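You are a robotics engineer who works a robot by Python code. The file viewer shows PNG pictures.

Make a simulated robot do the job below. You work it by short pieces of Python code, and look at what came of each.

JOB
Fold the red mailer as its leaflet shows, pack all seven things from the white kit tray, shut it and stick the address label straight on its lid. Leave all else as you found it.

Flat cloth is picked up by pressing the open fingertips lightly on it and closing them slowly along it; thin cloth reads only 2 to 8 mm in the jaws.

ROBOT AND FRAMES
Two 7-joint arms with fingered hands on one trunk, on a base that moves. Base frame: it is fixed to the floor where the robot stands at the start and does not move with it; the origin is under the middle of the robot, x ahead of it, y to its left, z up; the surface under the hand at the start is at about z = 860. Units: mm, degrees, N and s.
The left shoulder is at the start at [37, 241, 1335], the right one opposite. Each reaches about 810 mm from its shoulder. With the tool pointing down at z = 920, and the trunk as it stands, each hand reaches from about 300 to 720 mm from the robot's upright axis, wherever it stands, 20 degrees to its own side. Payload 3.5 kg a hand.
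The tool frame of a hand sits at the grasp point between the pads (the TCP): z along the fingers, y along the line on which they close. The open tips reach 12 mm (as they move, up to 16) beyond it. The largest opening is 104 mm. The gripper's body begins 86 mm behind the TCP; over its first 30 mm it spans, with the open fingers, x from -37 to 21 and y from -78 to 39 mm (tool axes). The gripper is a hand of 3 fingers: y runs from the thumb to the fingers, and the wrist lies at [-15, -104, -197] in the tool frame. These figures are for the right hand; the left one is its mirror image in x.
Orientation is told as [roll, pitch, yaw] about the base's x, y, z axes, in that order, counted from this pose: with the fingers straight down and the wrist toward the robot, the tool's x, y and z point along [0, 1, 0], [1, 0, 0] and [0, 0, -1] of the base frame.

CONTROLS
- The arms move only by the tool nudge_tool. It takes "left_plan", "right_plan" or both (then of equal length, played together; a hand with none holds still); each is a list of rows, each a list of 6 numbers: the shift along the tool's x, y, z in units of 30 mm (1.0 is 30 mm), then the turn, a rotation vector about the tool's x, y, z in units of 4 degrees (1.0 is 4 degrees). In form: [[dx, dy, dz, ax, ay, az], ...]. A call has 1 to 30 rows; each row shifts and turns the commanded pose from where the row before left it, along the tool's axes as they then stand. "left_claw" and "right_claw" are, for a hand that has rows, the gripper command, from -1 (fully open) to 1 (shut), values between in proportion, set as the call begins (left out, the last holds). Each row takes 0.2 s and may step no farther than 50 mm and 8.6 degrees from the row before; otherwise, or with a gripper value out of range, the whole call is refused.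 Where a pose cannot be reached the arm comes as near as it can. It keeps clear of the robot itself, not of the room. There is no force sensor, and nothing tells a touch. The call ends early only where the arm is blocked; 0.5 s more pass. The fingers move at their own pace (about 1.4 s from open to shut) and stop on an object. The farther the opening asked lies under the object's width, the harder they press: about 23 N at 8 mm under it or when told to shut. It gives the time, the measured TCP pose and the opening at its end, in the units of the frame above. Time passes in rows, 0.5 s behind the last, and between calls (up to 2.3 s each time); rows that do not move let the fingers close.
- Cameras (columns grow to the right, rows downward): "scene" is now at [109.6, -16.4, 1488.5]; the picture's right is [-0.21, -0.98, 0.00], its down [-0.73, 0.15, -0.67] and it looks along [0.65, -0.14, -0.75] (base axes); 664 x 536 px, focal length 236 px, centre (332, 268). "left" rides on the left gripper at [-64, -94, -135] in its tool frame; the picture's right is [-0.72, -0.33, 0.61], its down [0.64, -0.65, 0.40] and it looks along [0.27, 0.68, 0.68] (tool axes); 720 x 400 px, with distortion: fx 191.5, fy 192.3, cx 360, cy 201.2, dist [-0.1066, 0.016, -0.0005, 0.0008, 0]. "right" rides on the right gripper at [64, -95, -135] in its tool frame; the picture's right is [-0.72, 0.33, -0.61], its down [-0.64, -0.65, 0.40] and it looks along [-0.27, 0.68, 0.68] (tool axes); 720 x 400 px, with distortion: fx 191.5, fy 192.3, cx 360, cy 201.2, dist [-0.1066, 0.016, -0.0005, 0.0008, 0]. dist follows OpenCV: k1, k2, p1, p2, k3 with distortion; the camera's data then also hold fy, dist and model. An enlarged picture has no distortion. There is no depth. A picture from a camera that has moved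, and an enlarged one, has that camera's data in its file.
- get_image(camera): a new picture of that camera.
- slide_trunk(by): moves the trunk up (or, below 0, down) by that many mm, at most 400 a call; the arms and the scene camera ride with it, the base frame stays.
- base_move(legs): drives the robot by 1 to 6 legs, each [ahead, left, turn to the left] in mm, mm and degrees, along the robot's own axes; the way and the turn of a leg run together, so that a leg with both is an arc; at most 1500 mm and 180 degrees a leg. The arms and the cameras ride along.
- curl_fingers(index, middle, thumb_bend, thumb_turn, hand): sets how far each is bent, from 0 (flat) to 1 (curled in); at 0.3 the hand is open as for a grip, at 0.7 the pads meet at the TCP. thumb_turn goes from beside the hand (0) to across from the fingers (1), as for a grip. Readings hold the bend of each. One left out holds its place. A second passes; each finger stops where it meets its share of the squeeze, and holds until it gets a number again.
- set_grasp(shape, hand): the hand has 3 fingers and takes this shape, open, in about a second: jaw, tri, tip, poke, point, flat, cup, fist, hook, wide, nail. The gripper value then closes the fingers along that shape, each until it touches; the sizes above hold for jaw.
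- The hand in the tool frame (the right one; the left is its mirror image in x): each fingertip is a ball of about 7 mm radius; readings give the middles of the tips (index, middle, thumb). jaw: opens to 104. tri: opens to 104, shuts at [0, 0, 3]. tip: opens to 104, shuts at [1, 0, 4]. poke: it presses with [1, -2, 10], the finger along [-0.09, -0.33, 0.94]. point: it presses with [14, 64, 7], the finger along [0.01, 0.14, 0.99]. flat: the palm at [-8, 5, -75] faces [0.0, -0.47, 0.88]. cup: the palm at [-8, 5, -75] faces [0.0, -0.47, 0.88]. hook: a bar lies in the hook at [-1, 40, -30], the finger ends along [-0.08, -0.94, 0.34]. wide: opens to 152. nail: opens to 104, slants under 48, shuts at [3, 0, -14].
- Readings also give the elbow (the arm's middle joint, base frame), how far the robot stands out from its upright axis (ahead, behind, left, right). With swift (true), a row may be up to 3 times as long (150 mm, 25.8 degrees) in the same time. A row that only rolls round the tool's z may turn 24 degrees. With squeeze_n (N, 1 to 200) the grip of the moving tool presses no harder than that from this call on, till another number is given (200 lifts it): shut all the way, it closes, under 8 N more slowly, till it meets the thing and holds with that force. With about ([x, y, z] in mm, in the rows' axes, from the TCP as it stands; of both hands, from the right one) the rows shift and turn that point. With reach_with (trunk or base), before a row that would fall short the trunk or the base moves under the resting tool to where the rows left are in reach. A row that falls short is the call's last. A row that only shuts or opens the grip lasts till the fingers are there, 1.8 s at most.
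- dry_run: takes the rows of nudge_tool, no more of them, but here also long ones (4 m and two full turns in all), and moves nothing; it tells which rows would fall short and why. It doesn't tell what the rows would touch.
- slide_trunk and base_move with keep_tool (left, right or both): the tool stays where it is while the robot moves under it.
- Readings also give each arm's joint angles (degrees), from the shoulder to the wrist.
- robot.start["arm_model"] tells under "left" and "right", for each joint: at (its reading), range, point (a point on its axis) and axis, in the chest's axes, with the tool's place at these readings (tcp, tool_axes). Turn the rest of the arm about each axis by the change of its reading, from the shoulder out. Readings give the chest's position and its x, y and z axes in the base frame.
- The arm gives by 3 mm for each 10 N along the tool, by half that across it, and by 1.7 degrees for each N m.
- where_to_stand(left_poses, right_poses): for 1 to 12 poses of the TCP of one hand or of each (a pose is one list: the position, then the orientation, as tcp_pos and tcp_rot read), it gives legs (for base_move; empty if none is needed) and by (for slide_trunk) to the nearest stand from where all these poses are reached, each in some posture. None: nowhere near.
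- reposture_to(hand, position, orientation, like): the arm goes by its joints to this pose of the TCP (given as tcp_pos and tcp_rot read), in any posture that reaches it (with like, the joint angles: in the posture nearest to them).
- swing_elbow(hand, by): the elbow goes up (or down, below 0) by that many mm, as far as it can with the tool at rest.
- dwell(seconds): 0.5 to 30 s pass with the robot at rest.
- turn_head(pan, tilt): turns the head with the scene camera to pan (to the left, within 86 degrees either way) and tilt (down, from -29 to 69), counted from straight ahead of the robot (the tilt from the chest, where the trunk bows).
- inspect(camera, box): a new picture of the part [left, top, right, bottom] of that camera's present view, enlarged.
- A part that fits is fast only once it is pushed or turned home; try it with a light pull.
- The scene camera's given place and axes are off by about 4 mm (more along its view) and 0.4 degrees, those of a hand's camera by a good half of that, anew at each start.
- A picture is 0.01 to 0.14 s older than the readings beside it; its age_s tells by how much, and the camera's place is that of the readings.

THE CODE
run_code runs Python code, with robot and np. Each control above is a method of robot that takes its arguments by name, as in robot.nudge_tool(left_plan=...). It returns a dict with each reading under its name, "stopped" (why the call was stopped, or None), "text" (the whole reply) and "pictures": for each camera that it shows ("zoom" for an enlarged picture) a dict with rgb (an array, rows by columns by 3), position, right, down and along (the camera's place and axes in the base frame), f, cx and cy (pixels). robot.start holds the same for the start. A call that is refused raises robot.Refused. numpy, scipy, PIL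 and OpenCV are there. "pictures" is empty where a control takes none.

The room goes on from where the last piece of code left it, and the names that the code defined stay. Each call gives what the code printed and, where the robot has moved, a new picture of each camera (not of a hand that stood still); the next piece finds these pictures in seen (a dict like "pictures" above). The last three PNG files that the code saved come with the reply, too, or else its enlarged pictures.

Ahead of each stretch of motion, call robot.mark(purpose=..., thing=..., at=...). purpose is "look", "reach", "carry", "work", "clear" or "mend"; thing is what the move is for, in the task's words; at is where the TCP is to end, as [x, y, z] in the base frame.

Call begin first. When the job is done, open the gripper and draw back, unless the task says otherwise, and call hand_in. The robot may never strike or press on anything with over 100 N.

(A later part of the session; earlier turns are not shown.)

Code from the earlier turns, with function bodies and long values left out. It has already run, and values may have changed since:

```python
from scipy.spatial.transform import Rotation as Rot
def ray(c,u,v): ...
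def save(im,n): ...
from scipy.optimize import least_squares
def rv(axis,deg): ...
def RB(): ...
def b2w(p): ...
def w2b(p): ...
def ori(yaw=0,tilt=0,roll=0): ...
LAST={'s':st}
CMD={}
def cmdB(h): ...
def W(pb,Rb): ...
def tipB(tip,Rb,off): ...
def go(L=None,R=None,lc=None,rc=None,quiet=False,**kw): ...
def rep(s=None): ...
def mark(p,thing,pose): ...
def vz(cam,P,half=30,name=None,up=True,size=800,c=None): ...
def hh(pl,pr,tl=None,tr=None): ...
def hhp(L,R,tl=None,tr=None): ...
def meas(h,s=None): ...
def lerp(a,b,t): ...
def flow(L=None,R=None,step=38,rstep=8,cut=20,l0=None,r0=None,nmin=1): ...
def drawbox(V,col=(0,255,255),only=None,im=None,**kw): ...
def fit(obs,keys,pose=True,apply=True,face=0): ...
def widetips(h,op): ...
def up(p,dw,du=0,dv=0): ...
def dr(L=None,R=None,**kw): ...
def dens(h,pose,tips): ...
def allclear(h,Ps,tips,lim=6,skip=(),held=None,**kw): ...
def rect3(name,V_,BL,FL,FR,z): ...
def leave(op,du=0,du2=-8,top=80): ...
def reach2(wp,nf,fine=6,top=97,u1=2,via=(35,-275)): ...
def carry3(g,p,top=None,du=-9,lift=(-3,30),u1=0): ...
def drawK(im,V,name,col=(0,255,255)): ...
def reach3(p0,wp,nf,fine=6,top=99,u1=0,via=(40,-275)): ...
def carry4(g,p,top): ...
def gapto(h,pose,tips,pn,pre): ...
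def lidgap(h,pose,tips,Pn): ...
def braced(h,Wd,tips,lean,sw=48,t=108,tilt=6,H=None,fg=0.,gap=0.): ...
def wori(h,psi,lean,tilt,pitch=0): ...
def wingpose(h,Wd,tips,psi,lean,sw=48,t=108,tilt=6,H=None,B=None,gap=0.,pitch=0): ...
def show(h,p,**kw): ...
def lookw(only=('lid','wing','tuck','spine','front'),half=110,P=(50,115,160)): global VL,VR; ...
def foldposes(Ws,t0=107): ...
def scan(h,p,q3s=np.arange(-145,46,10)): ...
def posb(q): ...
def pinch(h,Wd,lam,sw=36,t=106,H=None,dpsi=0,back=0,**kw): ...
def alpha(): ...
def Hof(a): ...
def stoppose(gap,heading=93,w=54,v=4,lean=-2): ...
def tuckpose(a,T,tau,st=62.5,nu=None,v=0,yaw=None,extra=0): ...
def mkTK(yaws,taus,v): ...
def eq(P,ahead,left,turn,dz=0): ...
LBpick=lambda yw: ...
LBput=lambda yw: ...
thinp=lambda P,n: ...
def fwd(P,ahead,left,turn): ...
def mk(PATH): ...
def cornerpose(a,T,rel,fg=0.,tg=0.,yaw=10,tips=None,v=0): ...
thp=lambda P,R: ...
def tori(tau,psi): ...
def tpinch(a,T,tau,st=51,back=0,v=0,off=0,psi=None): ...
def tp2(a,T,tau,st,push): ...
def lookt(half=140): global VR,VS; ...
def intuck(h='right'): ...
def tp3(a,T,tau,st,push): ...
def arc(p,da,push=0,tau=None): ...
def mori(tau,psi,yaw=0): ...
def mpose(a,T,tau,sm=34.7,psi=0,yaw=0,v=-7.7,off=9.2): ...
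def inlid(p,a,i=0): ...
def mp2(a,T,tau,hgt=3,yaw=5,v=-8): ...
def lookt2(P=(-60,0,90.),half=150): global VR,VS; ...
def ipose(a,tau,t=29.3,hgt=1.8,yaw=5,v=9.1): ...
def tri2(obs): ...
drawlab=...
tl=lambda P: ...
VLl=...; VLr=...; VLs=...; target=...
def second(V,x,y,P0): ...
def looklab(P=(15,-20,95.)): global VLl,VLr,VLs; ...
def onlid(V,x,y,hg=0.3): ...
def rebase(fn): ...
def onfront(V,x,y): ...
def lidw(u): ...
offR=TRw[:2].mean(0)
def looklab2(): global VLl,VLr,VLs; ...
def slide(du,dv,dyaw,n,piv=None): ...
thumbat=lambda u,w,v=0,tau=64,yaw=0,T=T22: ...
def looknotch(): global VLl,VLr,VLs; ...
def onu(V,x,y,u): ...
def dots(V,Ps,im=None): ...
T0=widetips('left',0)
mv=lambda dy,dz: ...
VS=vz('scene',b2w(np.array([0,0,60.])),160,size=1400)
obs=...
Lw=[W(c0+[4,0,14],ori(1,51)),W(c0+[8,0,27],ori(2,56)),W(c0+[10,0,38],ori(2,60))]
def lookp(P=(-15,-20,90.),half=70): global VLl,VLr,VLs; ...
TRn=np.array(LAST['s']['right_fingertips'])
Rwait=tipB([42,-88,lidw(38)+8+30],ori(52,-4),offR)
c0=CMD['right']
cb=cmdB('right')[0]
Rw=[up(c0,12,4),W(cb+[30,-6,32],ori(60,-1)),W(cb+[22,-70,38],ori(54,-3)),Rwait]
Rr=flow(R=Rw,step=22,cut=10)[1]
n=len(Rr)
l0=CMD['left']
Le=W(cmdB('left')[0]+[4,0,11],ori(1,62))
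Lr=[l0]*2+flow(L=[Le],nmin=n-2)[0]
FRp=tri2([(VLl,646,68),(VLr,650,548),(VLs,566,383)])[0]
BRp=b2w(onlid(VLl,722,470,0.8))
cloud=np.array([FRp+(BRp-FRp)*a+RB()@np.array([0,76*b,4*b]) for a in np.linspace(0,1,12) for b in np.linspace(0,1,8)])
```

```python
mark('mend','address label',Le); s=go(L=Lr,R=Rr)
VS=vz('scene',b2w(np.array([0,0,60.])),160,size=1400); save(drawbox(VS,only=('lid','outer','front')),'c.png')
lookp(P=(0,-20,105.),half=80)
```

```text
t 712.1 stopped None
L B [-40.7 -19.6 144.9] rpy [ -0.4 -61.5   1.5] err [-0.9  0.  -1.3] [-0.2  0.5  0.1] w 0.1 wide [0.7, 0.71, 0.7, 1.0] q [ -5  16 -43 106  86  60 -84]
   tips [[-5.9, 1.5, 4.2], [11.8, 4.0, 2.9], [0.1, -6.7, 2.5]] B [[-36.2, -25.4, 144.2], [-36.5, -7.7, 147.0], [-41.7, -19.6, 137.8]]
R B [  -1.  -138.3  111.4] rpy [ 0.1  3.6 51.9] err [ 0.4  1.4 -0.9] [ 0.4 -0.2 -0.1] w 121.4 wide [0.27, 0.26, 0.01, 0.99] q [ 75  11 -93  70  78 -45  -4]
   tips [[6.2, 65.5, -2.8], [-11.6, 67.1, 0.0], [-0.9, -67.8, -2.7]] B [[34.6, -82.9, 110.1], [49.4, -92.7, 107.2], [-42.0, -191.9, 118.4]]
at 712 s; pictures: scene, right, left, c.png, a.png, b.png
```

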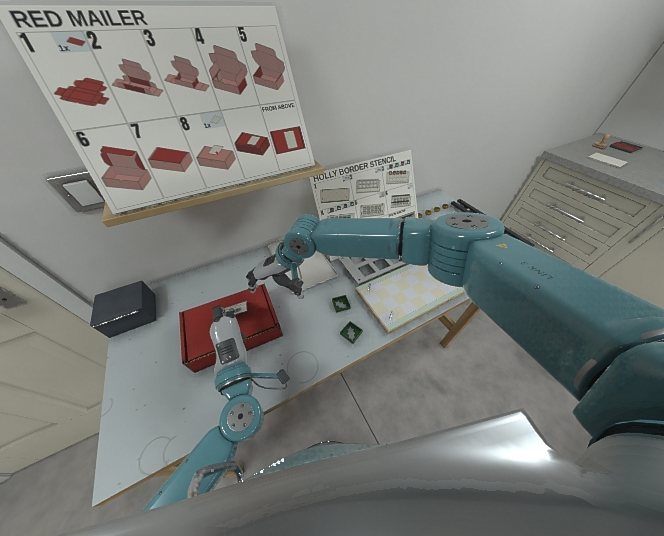

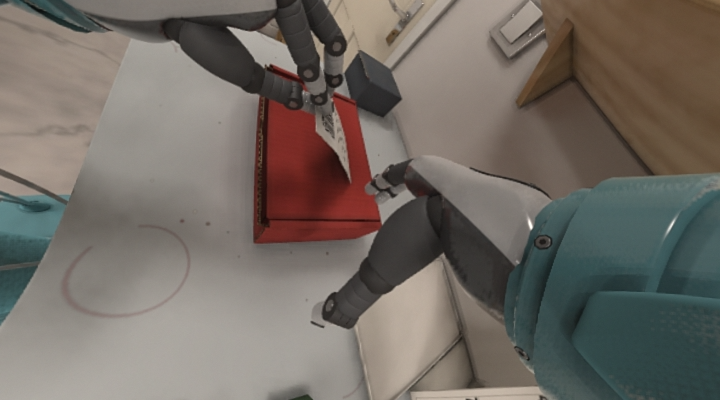

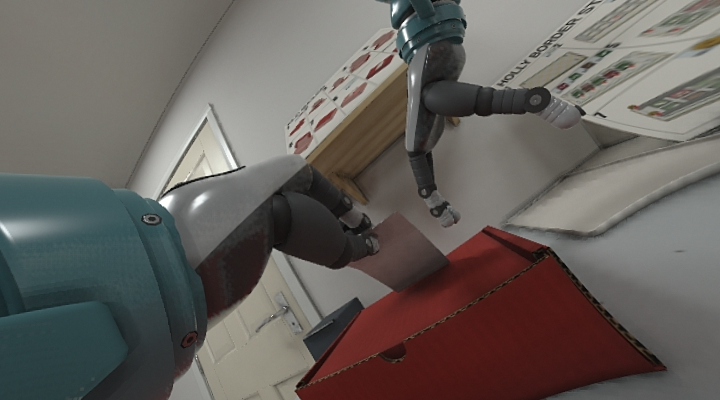

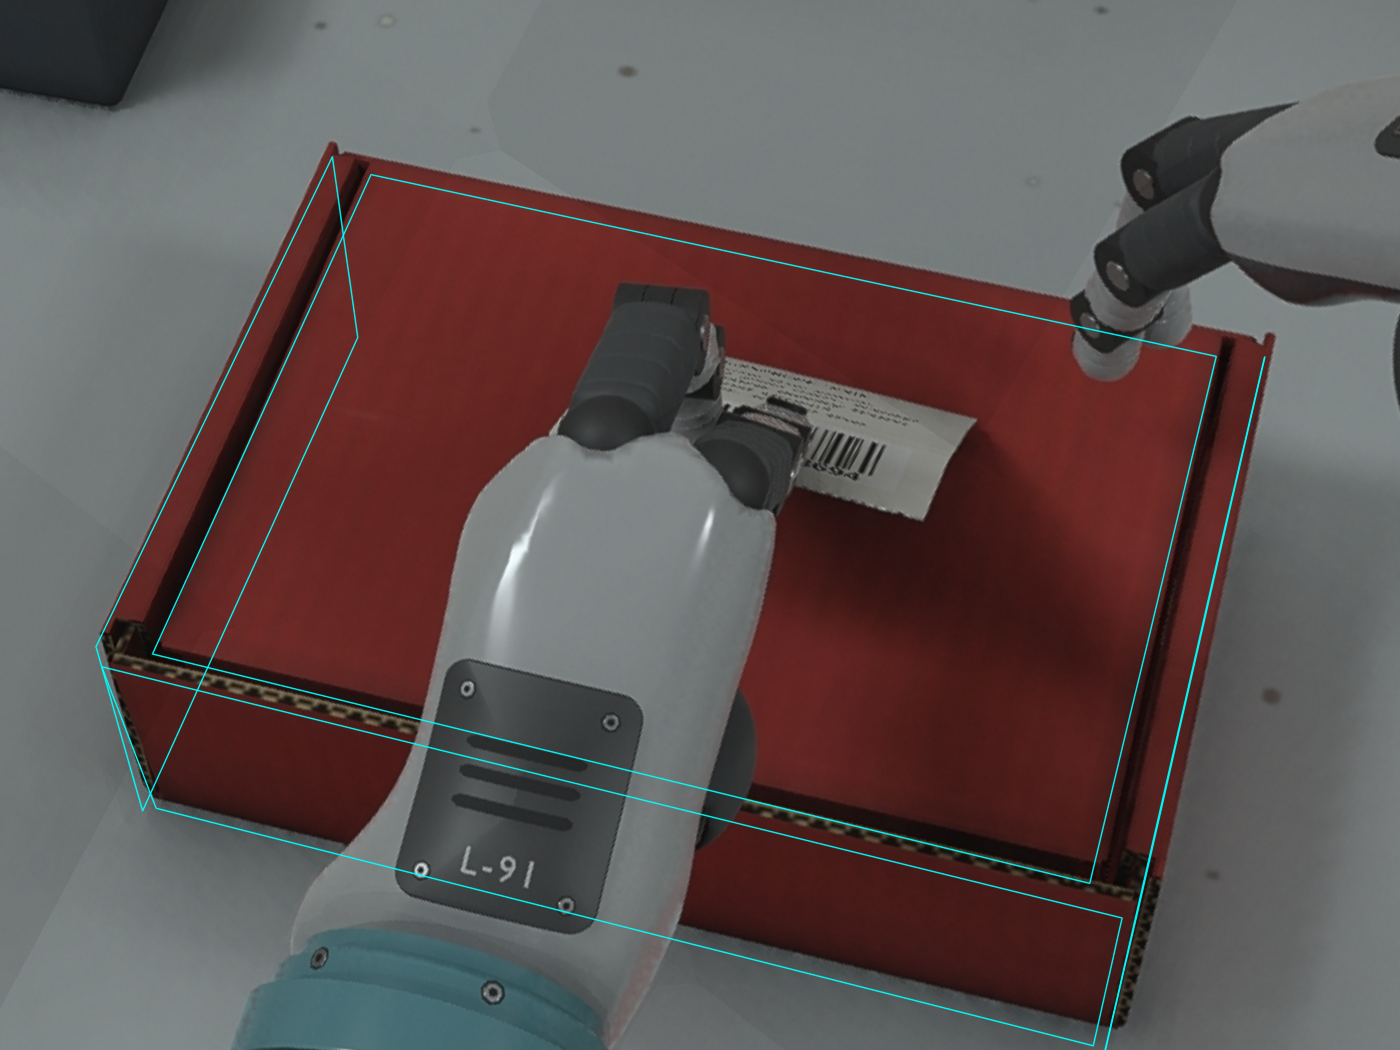

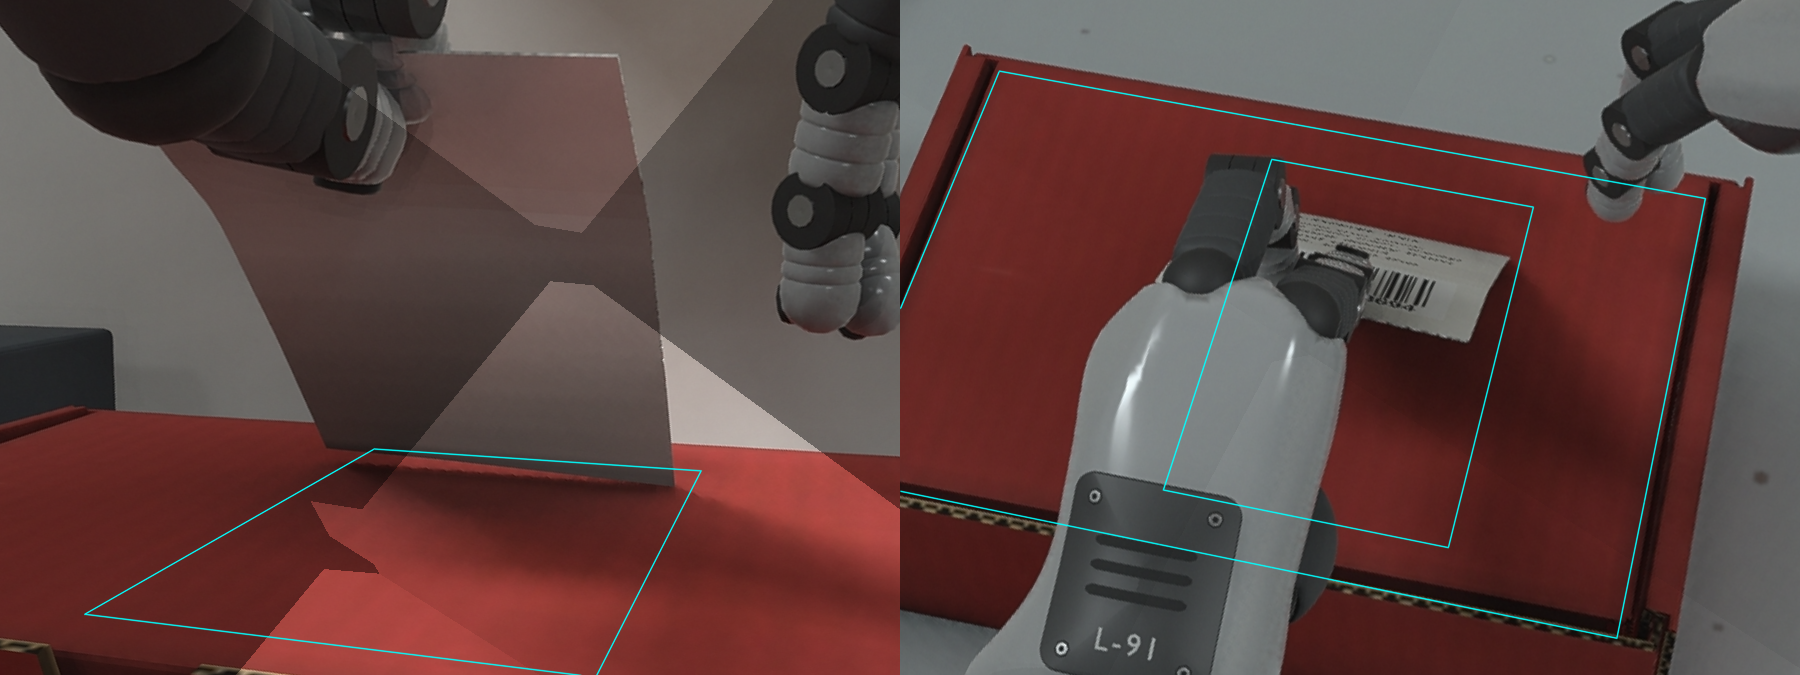

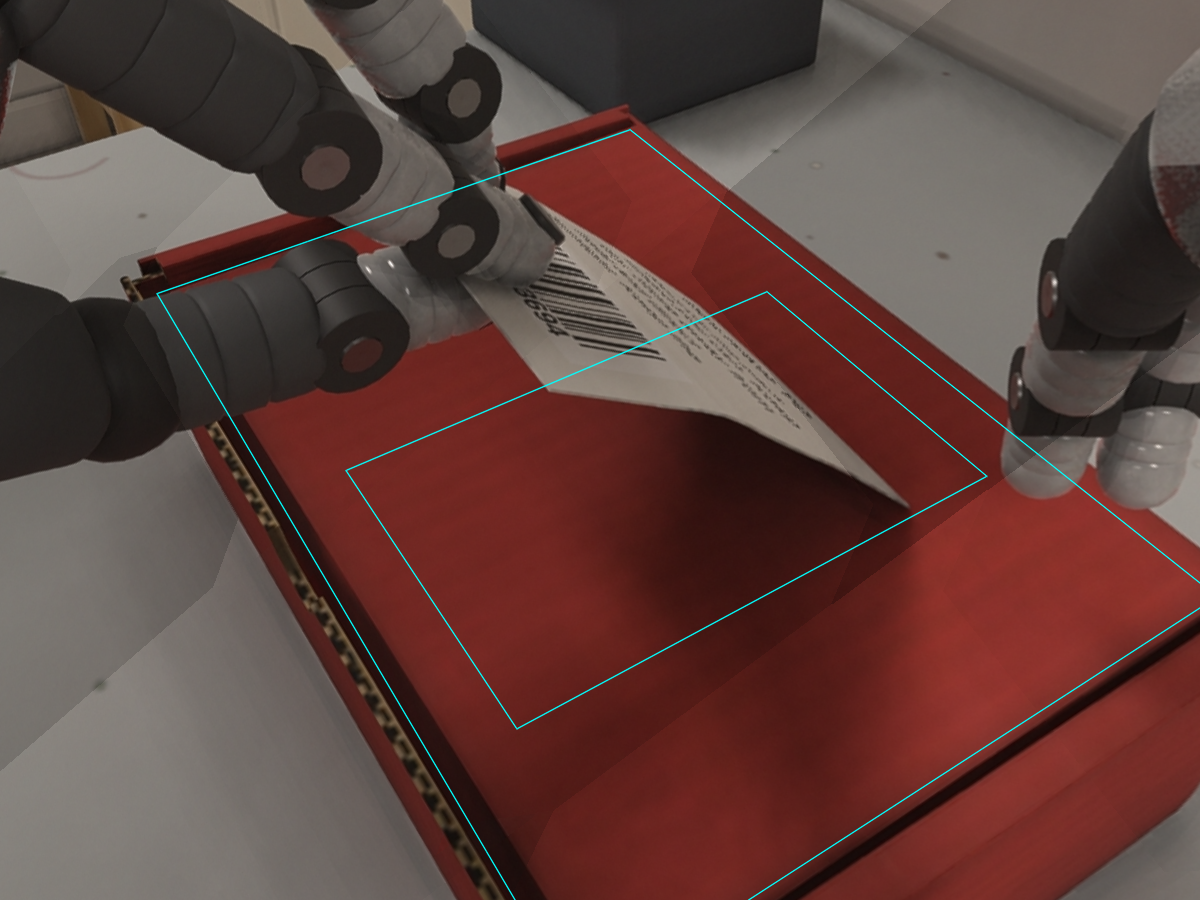

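```python
obs=[(VS,'outerL',(69.5,75.3),(332,144)),(VS,'outerR',(69.5,75.3),(1270,334)),(VS,'outerL',(69.5,-75.3),(105,633)),(VS,'outerR',(69.5,-75.3),(1156,877)),(VS,'lid',(144,104.6),(161,645)),(VS,'lid',(144,-104.6),(1101,862)),(VS,'front',(68.7,112.7),(111,658)),(VS,'front',(68.7,-112.7),(1132,893))]
fit(obs,['H','F']); print(alpha())
Pm=meas('left')
BR,r2=tri2([(VLl,674,487),(VLr,911,508),(VS,977,419)]); FR,r1=tri2([(VLl,618,56),(VLr,549,391),(VS,924,521)])
print('BR',w2b(BR),r2,tl(BR),'FR',w2b(FR),r1,tl(FR))
print('BL',second(VLl,326,447,BR)); print('FL',second(VS,549,434,FR)); print('kinkR',w2b(tri2([(VLl,649,225),(VLr,720,413),(VS,952,455)])[0]))
save(np.hstack([drawbox(VLr,only=('lid','outer'))[:, :1200]]),'a.png')
```

```text
shift [ 5.1 -0.2  0.8] {'H': 91.2, 'F': 84.8} res [0.5 1.1 0.5 1.  0.7 0.2 0.3 0.4]
-2.078465917456697
BR [ 32.3 -55.7  71.5] [0.7, 0.9, 0.2] [-37.1 -27.3 103.8] FR [-53.7 -58.  146.3] [0.9, 0.9, 0.1] [-39.1  -2.6  -7.6]
BL [(array([-18.6,  -1.3,  86.6]), array([ 17.5, -38. ,  52. ])), (array([30.7, 20.1, 76. ]), array([ 38.7, -23.7, 100.5]))]
FL [(array([-70.1,  12.1, 170.8]), array([ 31. ,  11.4, -33.3])), (array([-53.7,  18. , 148.4]), array([36.8, -0.3, -8.3]))]
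kinkR [-21.4 -57.3 125.3]
at 712 s; pictures: a.png
```

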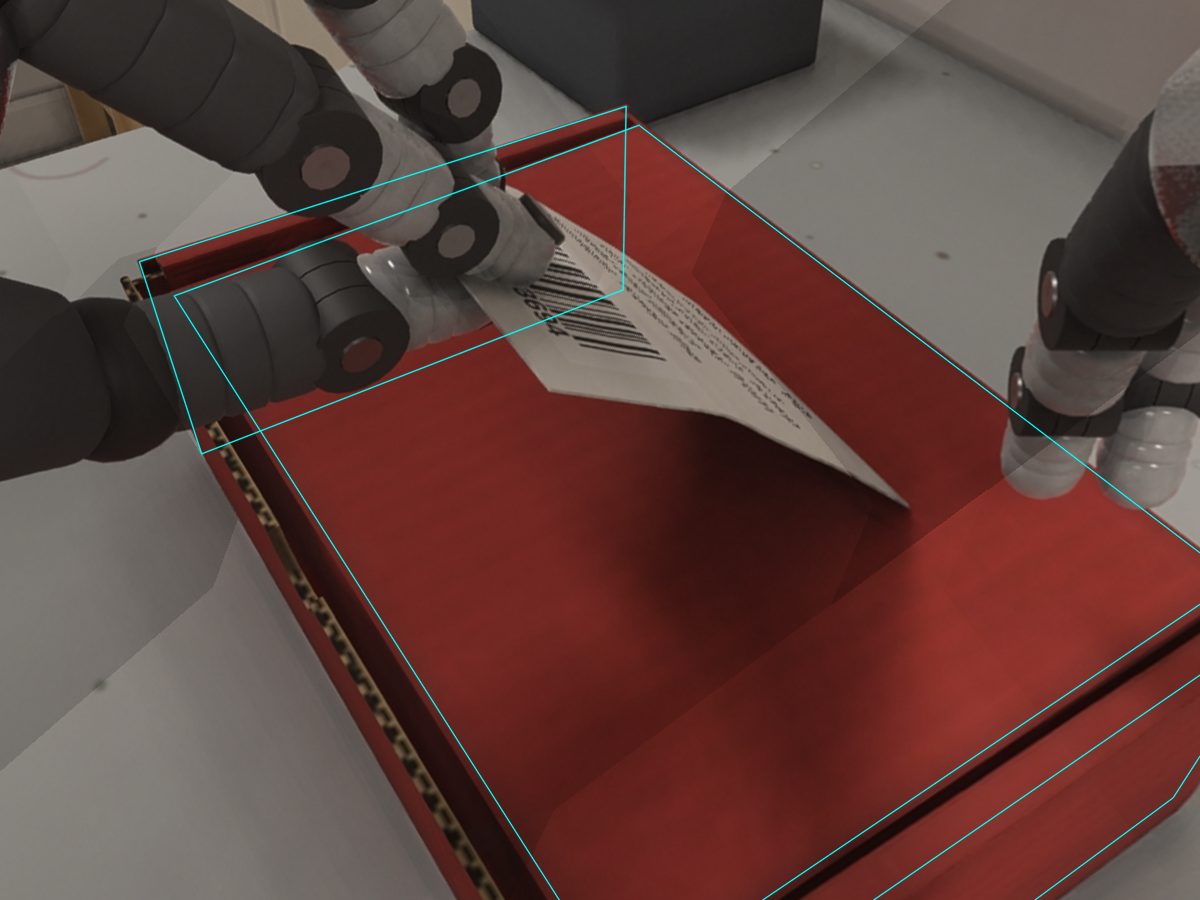

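```python
SL=113.6/3
def labpts(x):
    R_=Rot.from_rotvec(np.radians([x[3],0,0])).as_matrix(); R_=rv([0,0,1],x[4])@R_
    p=np.zeros(3); out=[p]
    for a in x[5:8]: p=p+SL*np.array([np.cos(np.radians(a)),0,-np.sin(np.radians(a))]); out.append(p)
    out=np.array(out); Rr_=out@R_.T+x[:3]+R_@[0,-38,0]; Ll_=out@R_.T+x[:3]+R_@[0,38,0]
    return dict(FR=Rr_[0],K1R=Rr_[1],K2R=Rr_[2],BR=Rr_[3],FL=Ll_[0],K1L=Ll_[1],K2L=Ll_[2],BL=Ll_[3])
def labfit(pobs,lobs,x0):
    def res(x):
        P=labpts(x); o_=[]
        for nm,V,a,b in pobs:
            o,d=ray(V,a,b); w=b2w(P[nm])-o; o_+=list(w-d*(w@d))
        for (n1,n2),V,a,b in lobs:
            o,d=ray(V,a,b); A,B=b2w(P[n1]),b2w(P[n2]); n=np.cross(d,B-A); o_.append((A-o)@n/np.linalg.norm(n))
        return np.r_[o_,0.01*(x[5:]-x0[5:])]
    s_=least_squares(res,x0,loss='soft_l1',f_scale=1); print('fit',s_.x.round(1),'rms',np.sqrt((s_.fun**2).mean()).round(2)); return s_.x
x=labfit([('FR',VLl,618,56),('FR',VLr,549,391),('FR',VS,924,521),('BR',VLl,674,487),('BR',VLr,911,508),('BR',VS,977,419),('BL',VLl,326,447),('FL',VS,549,434),('K1R',VLr,720,412)],
 [(('FR','FL'),VLl,420,53),(('FR','FL'),VLr,470,290),(('FR','FL'),VS,805,489),(('FL','K1L'),VLl,165,152),(('K1L','K2L'),VLl,250,283),(('BR','BL'),VS,730,360)],np.array([-53,-20,147,2,0,30,45,48.]))
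print({k:v.round(1) for k,v in labpts(x).items()})
```

```text
fit [-53.6 -20.1 148.    2.1  -0.1  34.4  41.2  47.5] rms 0.44
{'FR': array([-53.7, -58.1, 146.6]), 'K1R': array([-22.4, -57.4, 125.3]), 'K2R': array([  6.1, -56.5, 100.3]), 'BR': array([ 31.7, -55.6,  72.4]), 'FL': array([-53.5,  17.9, 149.4]), 'K1L': array([-22.2,  18.6, 128. ]), 'K2L': array([  6.2,  19.4, 103.1]), 'BL': array([31.8, 20.4, 75.2])}
at 712 s; pictures: none, as the robot has not moved
```

```python
c0=CMD['left']; m0=w2b(meas('left')[0]); print(m0)
Rx=RB()@rv([1,0,0],-2.1)@RB().T; R1=rv([0,0,1],0.1)@Rx@c0[1]
def Lat(u,w,R_=None,v=-20.4+0.3): return (up(c0,w-m0[2],u-m0[0],v-(-20.1))[0],R1 if R_ is None else R_)
pts=[(-41,149.5),(-30,150),(-21.5,147.5),(-21,143),(-28,133),(-34,123),(-38.5,114)]
Lr=[Lat(u,w,v=-20.4) for u,w in pts]; Lr[0]=(Lr[0][0],lerp(c0,Lr[0],.6)[1])
print(dr(L=Lr),hhp(Lr,None,T0,TRn))
mark('mend','address label',Lr[-1]); s=go(L=Lr); lookp(P=(10,-20,88.),half=80)
```

```text
[-46.1 -18.8 144.9]
every row is in reach (56.8, 'indextip', 'index', 3)
t 714.0 stopped None
L B [-38.4 -18.7 113.6] rpy [ -4.2 -61.9   4.1] err [-0.8  0.5 -1.7] [0.1 0.  0.1] w 0.1 wide [0.7, 0.71, 0.7, 1.0] q [ -2  16 -44  98  83  62 -74]
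   tips [[-6.1, 3.0, 3.5], [11.8, 4.0, 2.9], [0.1, -6.7, 2.5]] B [[-33.9, -24.7, 114.8], [-34.1, -6.8, 115.4], [-39.4, -18.8, 106.5]]
R B [  -8.  -137.7  111.4] rpy [ 0.   3.7 51.2] err [ 0.4  1.7 -0.9] [ 0.2 -0.2 -0. ] w 121.4 wide [0.27, 0.26, 0.01, 0.99] q [ 75  11 -93  70  78 -45  -5]
   tips [[6.2, 65.5, -2.8], [-11.6, 67.1, 0.0], [-0.9, -67.8, -2.7]] B [[28.3, -82.7, 110.0], [43.0, -92.8, 107.1], [-49.5, -190.9, 118.5]]
at 714 s; pictures: scene, left, a.png, b.png
```

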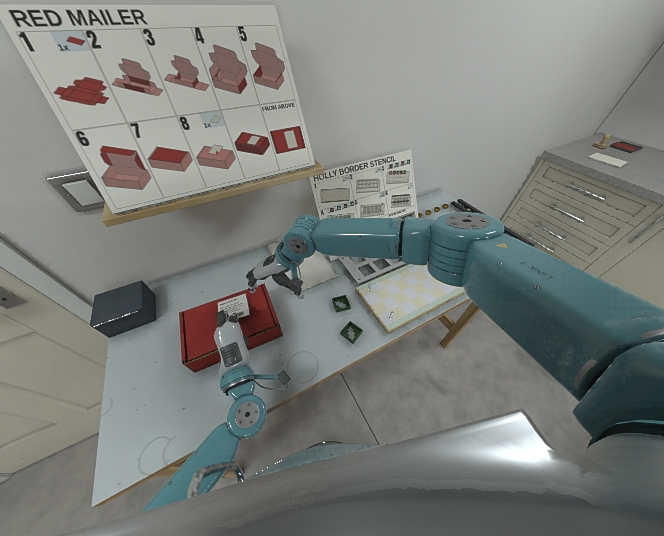

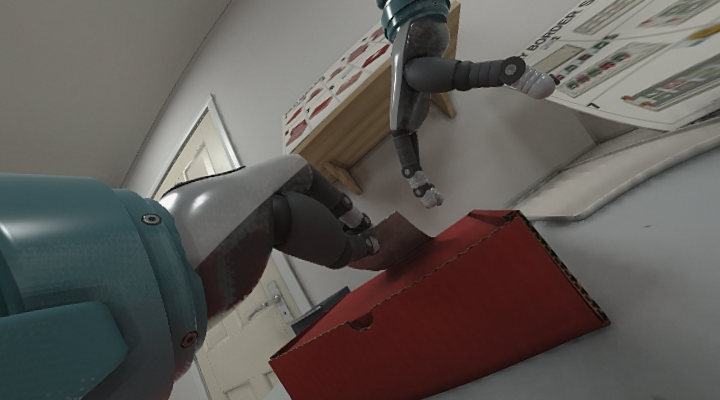

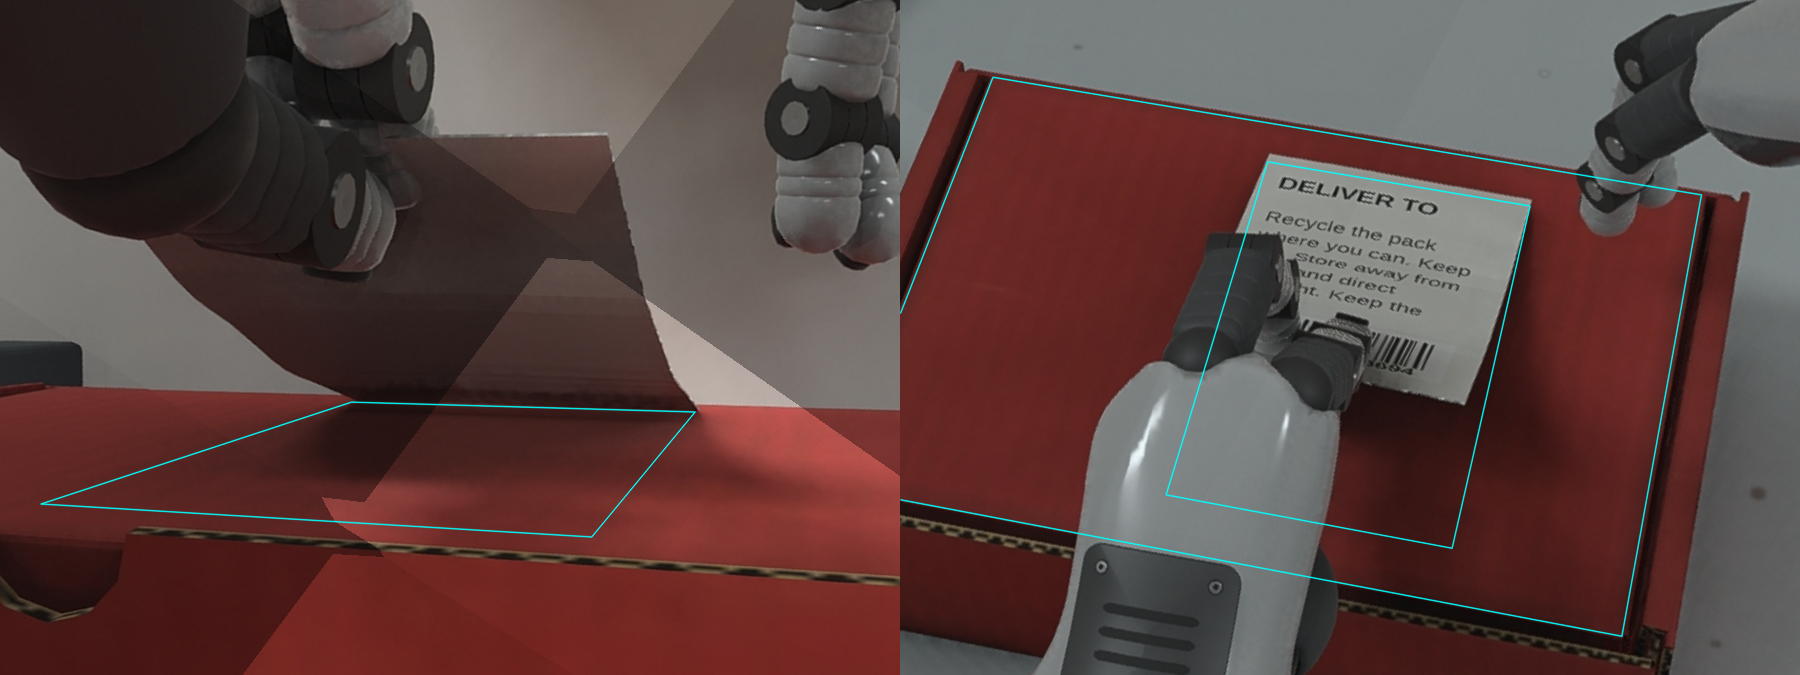

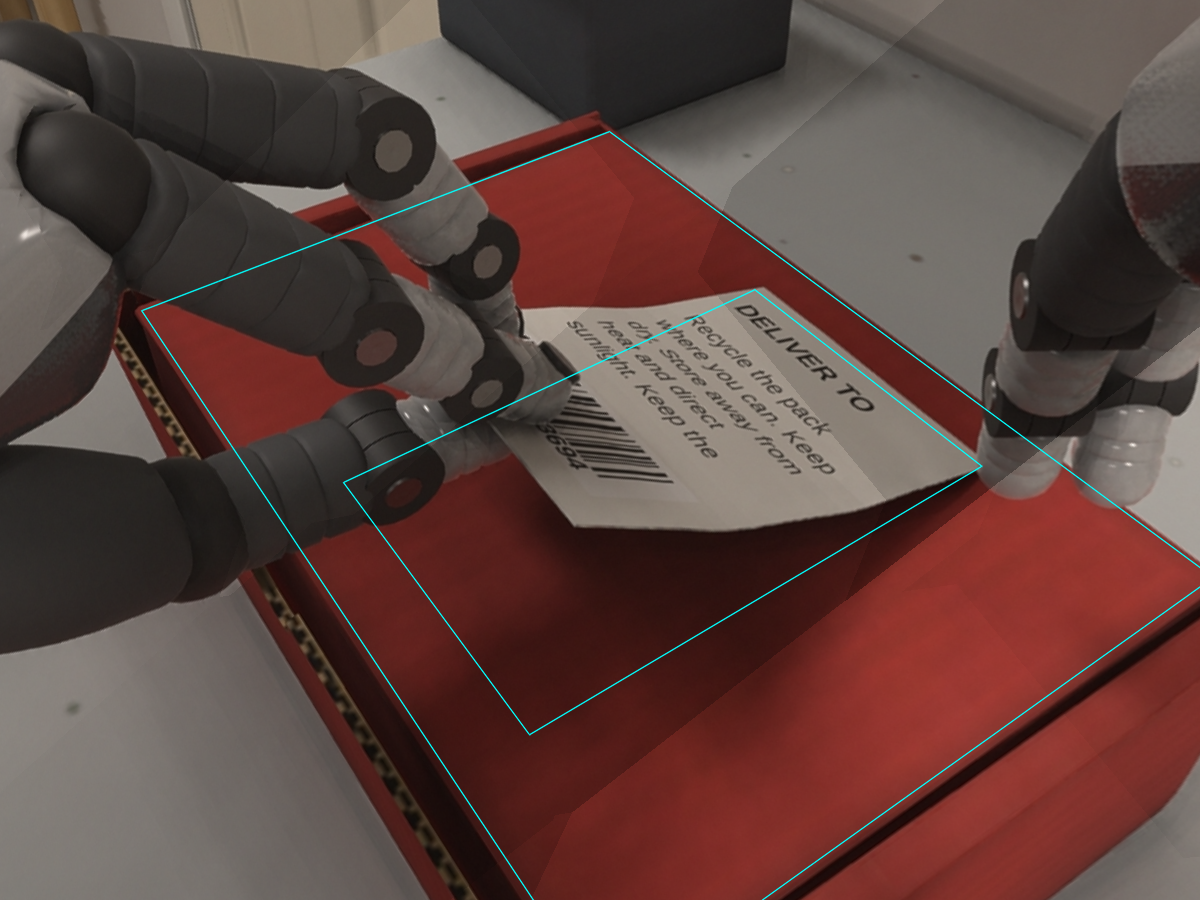

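```python
x=labfit([('FR',VLl,608,134),('FR',VLr,574,526),('FR',VLs,565,405),('BR',VLl,700,412),('BR',VLs,632,200),('BL',VLr,765,287),('BL',VLs,370,154)],
 [(('FR','FL'),VLl,445,135),(('FR','FL'),VLr,499,431),(('FR','FL'),VLs,470,387),(('FL','K1L'),VLl,150,248),(('K1L','K2L'),VLl,240,335),(('K1L','K2L'),VLr,560,306),(('FR','K1R'),VLr,680,531),(('K1R','K2R'),VLr,800,523),(('BR','BL'),VLr,900,399)],np.array([-45,-20,116,0,0,30,25,15.]))
P_=labpts(x); print({k:v.round(1) for k,v in P_.items()}); print('near edge in tool',tl(b2w((P_['FR']+P_['FL'])/2)) if False else (b2w((P_['FR']+P_['FL'])/2)-meas('left')[0])@meas('left')[1])
print(onlid(VLs,370,154),onlid(VLs,632,200),onlid(VLr,765,287))
```

```text
fit [-44.5 -19.6 116.    0.6  -0.9  35.2  20.6  13.6] rms 0.39
{'FR': array([-45.1, -57.6, 115.7]), 'K1R': array([-14.1, -57.9,  93.8]), 'K2R': array([ 21.3, -58.3,  80.5]), 'BR': array([ 58.1, -58.8,  71.6]), 'FL': array([-43.8,  18.4, 116.4]), 'K1L': array([-12.9,  18.1,  94.6]), 'K2L': array([22.6, 17.7, 81.3]), 'BL': array([59.4, 17.2, 72.4])}
near edge in tool [-0.9 -0.7 -6.5]
[60.1 17.8 71.8] [ 59.3 -58.4  71.8] [59.9 16.8 71.8]
at 714 s; pictures: none, as the robot has not moved
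```

```python
c0=CMD['left']; m0=w2b(meas('left')[0])
Rc=rv([0,0,1],0.7)@RB()@rv([1,0,0],-0.4)@RB().T@c0[1]
def Lat2(u,w,dtau): return (up(c0,w-m0[2],u-m0[0],-0.8)[0],RB()@rv([0,1,0],dtau)@RB().T@Rc)
Lr=[Lat2(-40.5,109,1),Lat2(-41.3,104,3.5),Lat2(-41.6,99,6),Lat2(-41,95.5,8.5),Lat2(-40.6,93.2,10)]
def Rpress(u,v,h,yaw=52): return tipB([u,v,lidw(u)+0.5+7.5+h],ori(yaw,-3),offR)
Rr=flow(R=[Rpress(40,-45,26),Rpress(38,-20,14)],nmin=5,step=20)[1]
print(len(Rr),dr(L=Lr,R=Rr),hhp(Lr,Rr,T0,TRn),allclear('left',Lr,T0,lim=12),hh(Lr[-1],Rpress(8,-20,-3),T0,TRn),hh(up(Lr[-1],4,-1),Rpress(8,-20,-3),widetips('left',20),TRn))
mark('mend','address label',Lr[-1]); s=go(L=Lr,R=Rr); lookp(P=(0,-20,80.),half=75)
```

```text
5 every row is in reach (38.1, 'index', 'index', 4) {'lid:thumbtip': (10.7, 4)} (3.4, 'index', 'index') (-3.1, 'index', 'index')
t 715.4 stopped None
L B [-40.  -20.   95.2] rpy [ -3.6 -51.7   4.4] err [-0.3 -0.1  0.3] [0.  0.2 0.1] w 0.1 wide [0.7, 0.71, 0.7, 1.0] q [ -5  14 -41 102  95  57 -85]
   tips [[-6.1, 3.0, 3.5], [10.4, 4.8, 2.9], [-1.1, -7.5, 2.6]] B [[-35.3, -26.0, 95.6], [-35.1, -9.4, 96.8], [-42.6, -21.5, 87.7]]
R B [ -4.6 -69.5  93.8] rpy [ 0.2  3.2 51.9] err [ 0.8  2.2 -1. ] [-0.   0.3 -0.1] w 121.4 wide [0.27, 0.26, 0.01, 0.99] q [ 72   0 -93  60  75 -43  -3]
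   tips [[6.2, 65.5, -2.8], [-11.6, 67.1, 0.0], [-0.9, -67.8, -2.7]] B [[30.9, -14.1, 93.0], [45.8, -24.0, 90.0], [-45.6, -123.3, 100.3]]
at 715 s; pictures: scene, right, left, a.png, b.png
```

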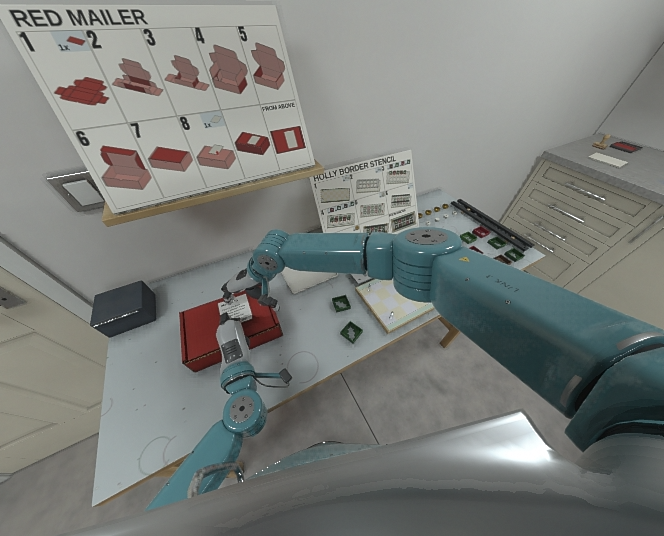

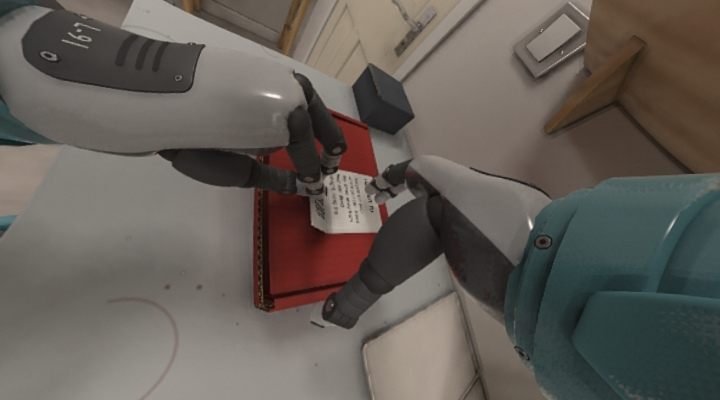

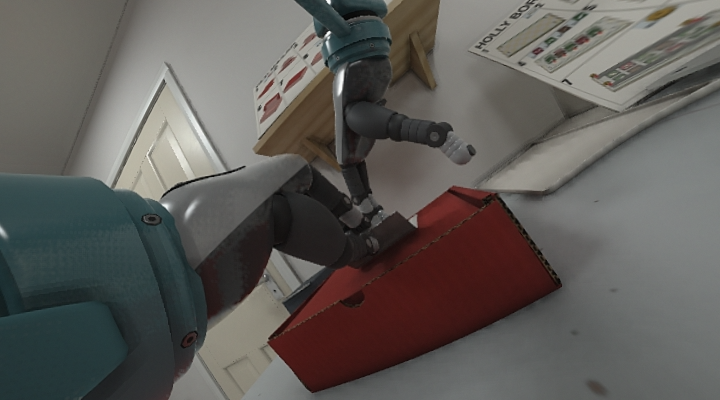

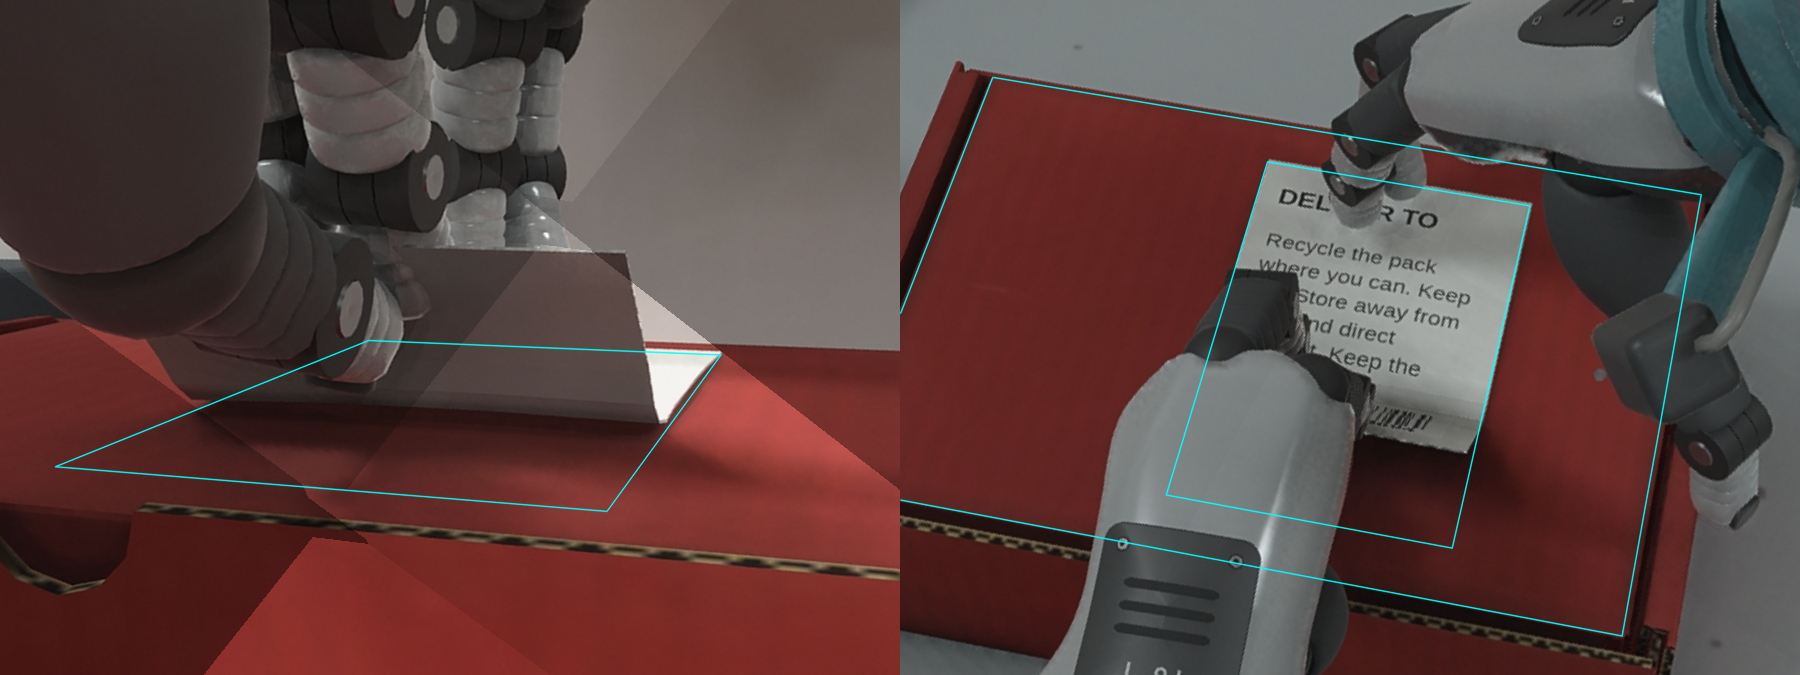

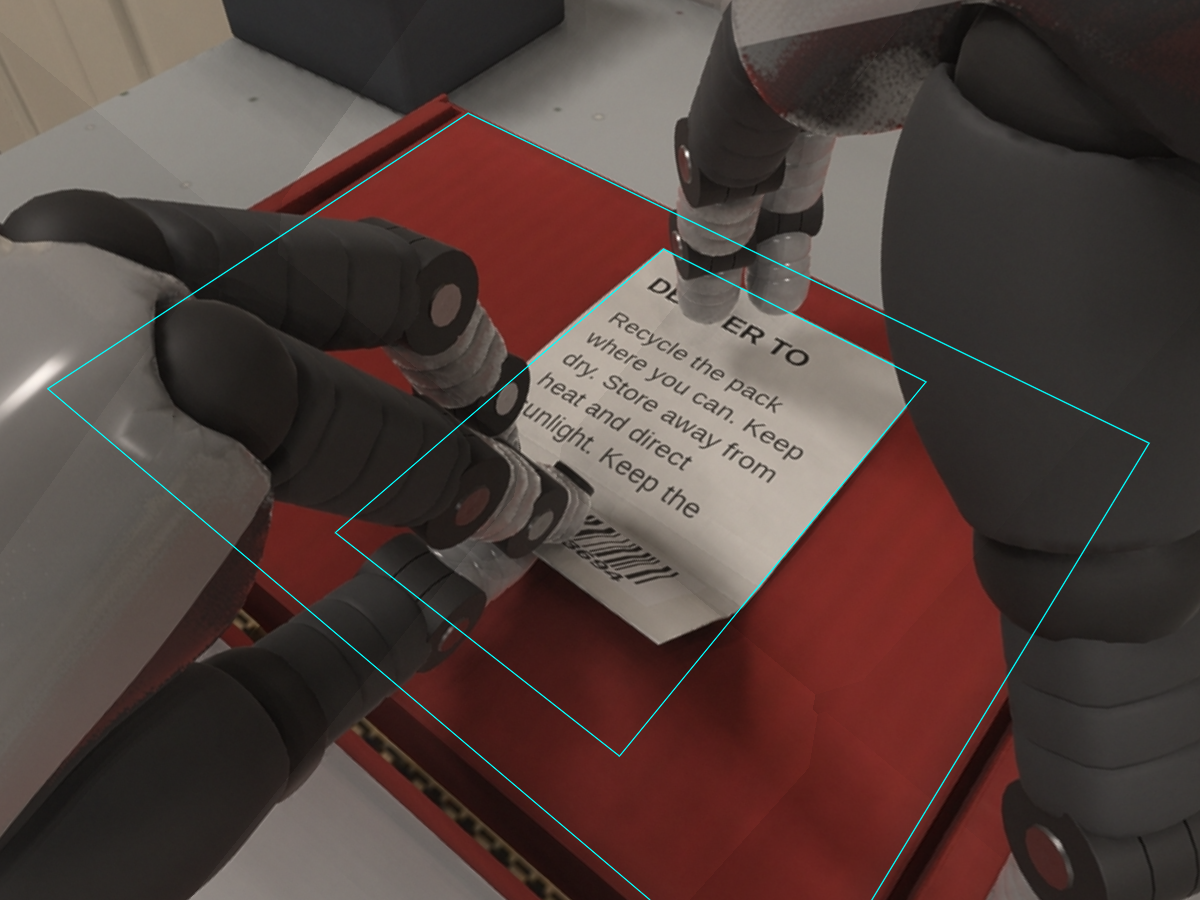

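```python
E=(CMD['right'][0]-meas('right')[0])@RB()
Rp=lambda u,h,v=-20:up(Rpress(u,v,h),0,-0.5,-1.5)
Rr=[Rp(38,6),Rp(38,1),Rp(38,-2),Rp(38,-4),Rp(38,-4),Rp(38,-4)]
mark('work','address label',Rr[-1]); s=go(R=Rr)
c0=CMD['left']; Lr=[c0,c0,up(c0,-1.2,.3),up(c0,-2.5,.6)]
Rr=[Rp(38,3),Rp(30,7),Rp(18,6),Rp(16,1),Rp(16,-2),Rp(16,-4.5)]
print(hhp(Lr,Rr,T0,TRn),hh(Lr[-1],Rr[-1],widetips('left',14),TRn))
mark('work','address label',Rr[-1]); s=go(L=Lr,R=Rr); lookp(P=(0,-20,80.),half=75)
```

```text
t 716.7 stopped None
L B [-40.4 -20.3  95.2] rpy [ -3.6 -51.8   4.4] err [-0.6 -0.3  0.3] [0.1 0.1 0.1] w 0.1 wide [0.7, 0.71, 0.7, 1.0] q [ -4  14 -41 101  95  57 -85]
   tips [[-6.1, 3.0, 3.5], [10.4, 4.8, 2.9], [-1.1, -7.5, 2.6]] B [[-35.6, -26.3, 95.6], [-35.4, -9.7, 96.8], [-42.9, -21.8, 87.7]]
R B [ -5.5 -69.2  80.8] rpy [ 0.   1.7 52. ] err [0.4 4.1 4. ] [ 1.  -0.8  0. ] w 122.5 wide [0.27, 0.26, 0.01, 0.99] q [ 70   0 -93  59  75 -41  -5]
   tips [[6.2, 65.5, -2.8], [-11.7, 65.9, -0.7], [-0.9, -67.8, -2.7]] B [[30.0, -13.7, 81.7], [44.3, -24.4, 79.5], [-46.4, -123.1, 85.5]]
(10.4, 'index', 'index', 5) (5.8, 'index', 'index')
t 718.2 stopped None
L B [-39.  -20.   91.8] rpy [ -3.9 -51.9   4.4] err [ 0.1 -0.  -0.6] [-0.1  0.  -0.1] w 0.1 wide [0.7, 0.71, 0.7, 1.0] q [ -4  14 -41 101  94  57 -84]
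   tips [[-6.1, 3.0, 3.5], [10.4, 4.8, 2.9], [0.2, -6.9, 3.0]] B [[-34.3, -26.0, 92.3], [-34.0, -9.4, 93.4], [-40.9, -20.1, 84.5]]
R B [-27.4 -70.   80.4] rpy [-0.2  2.  52. ] err [0.5 3.2 4.9] [ 0.7 -0.8  0. ] w 122.0 wide [0.27, 0.26, 0.0, 0.99] q [ 71   3 -96  67  70 -40   4]
   tips [[6.2, 65.5, -2.8], [-11.7, 65.9, -0.7], [-0.9, -67.8, -2.7]] B [[8.1, -14.5, 80.9], [22.4, -25.3, 78.8], [-68.3, -123.9, 85.5]]
at 718 s; pictures: scene, right, a.png, b.png
```

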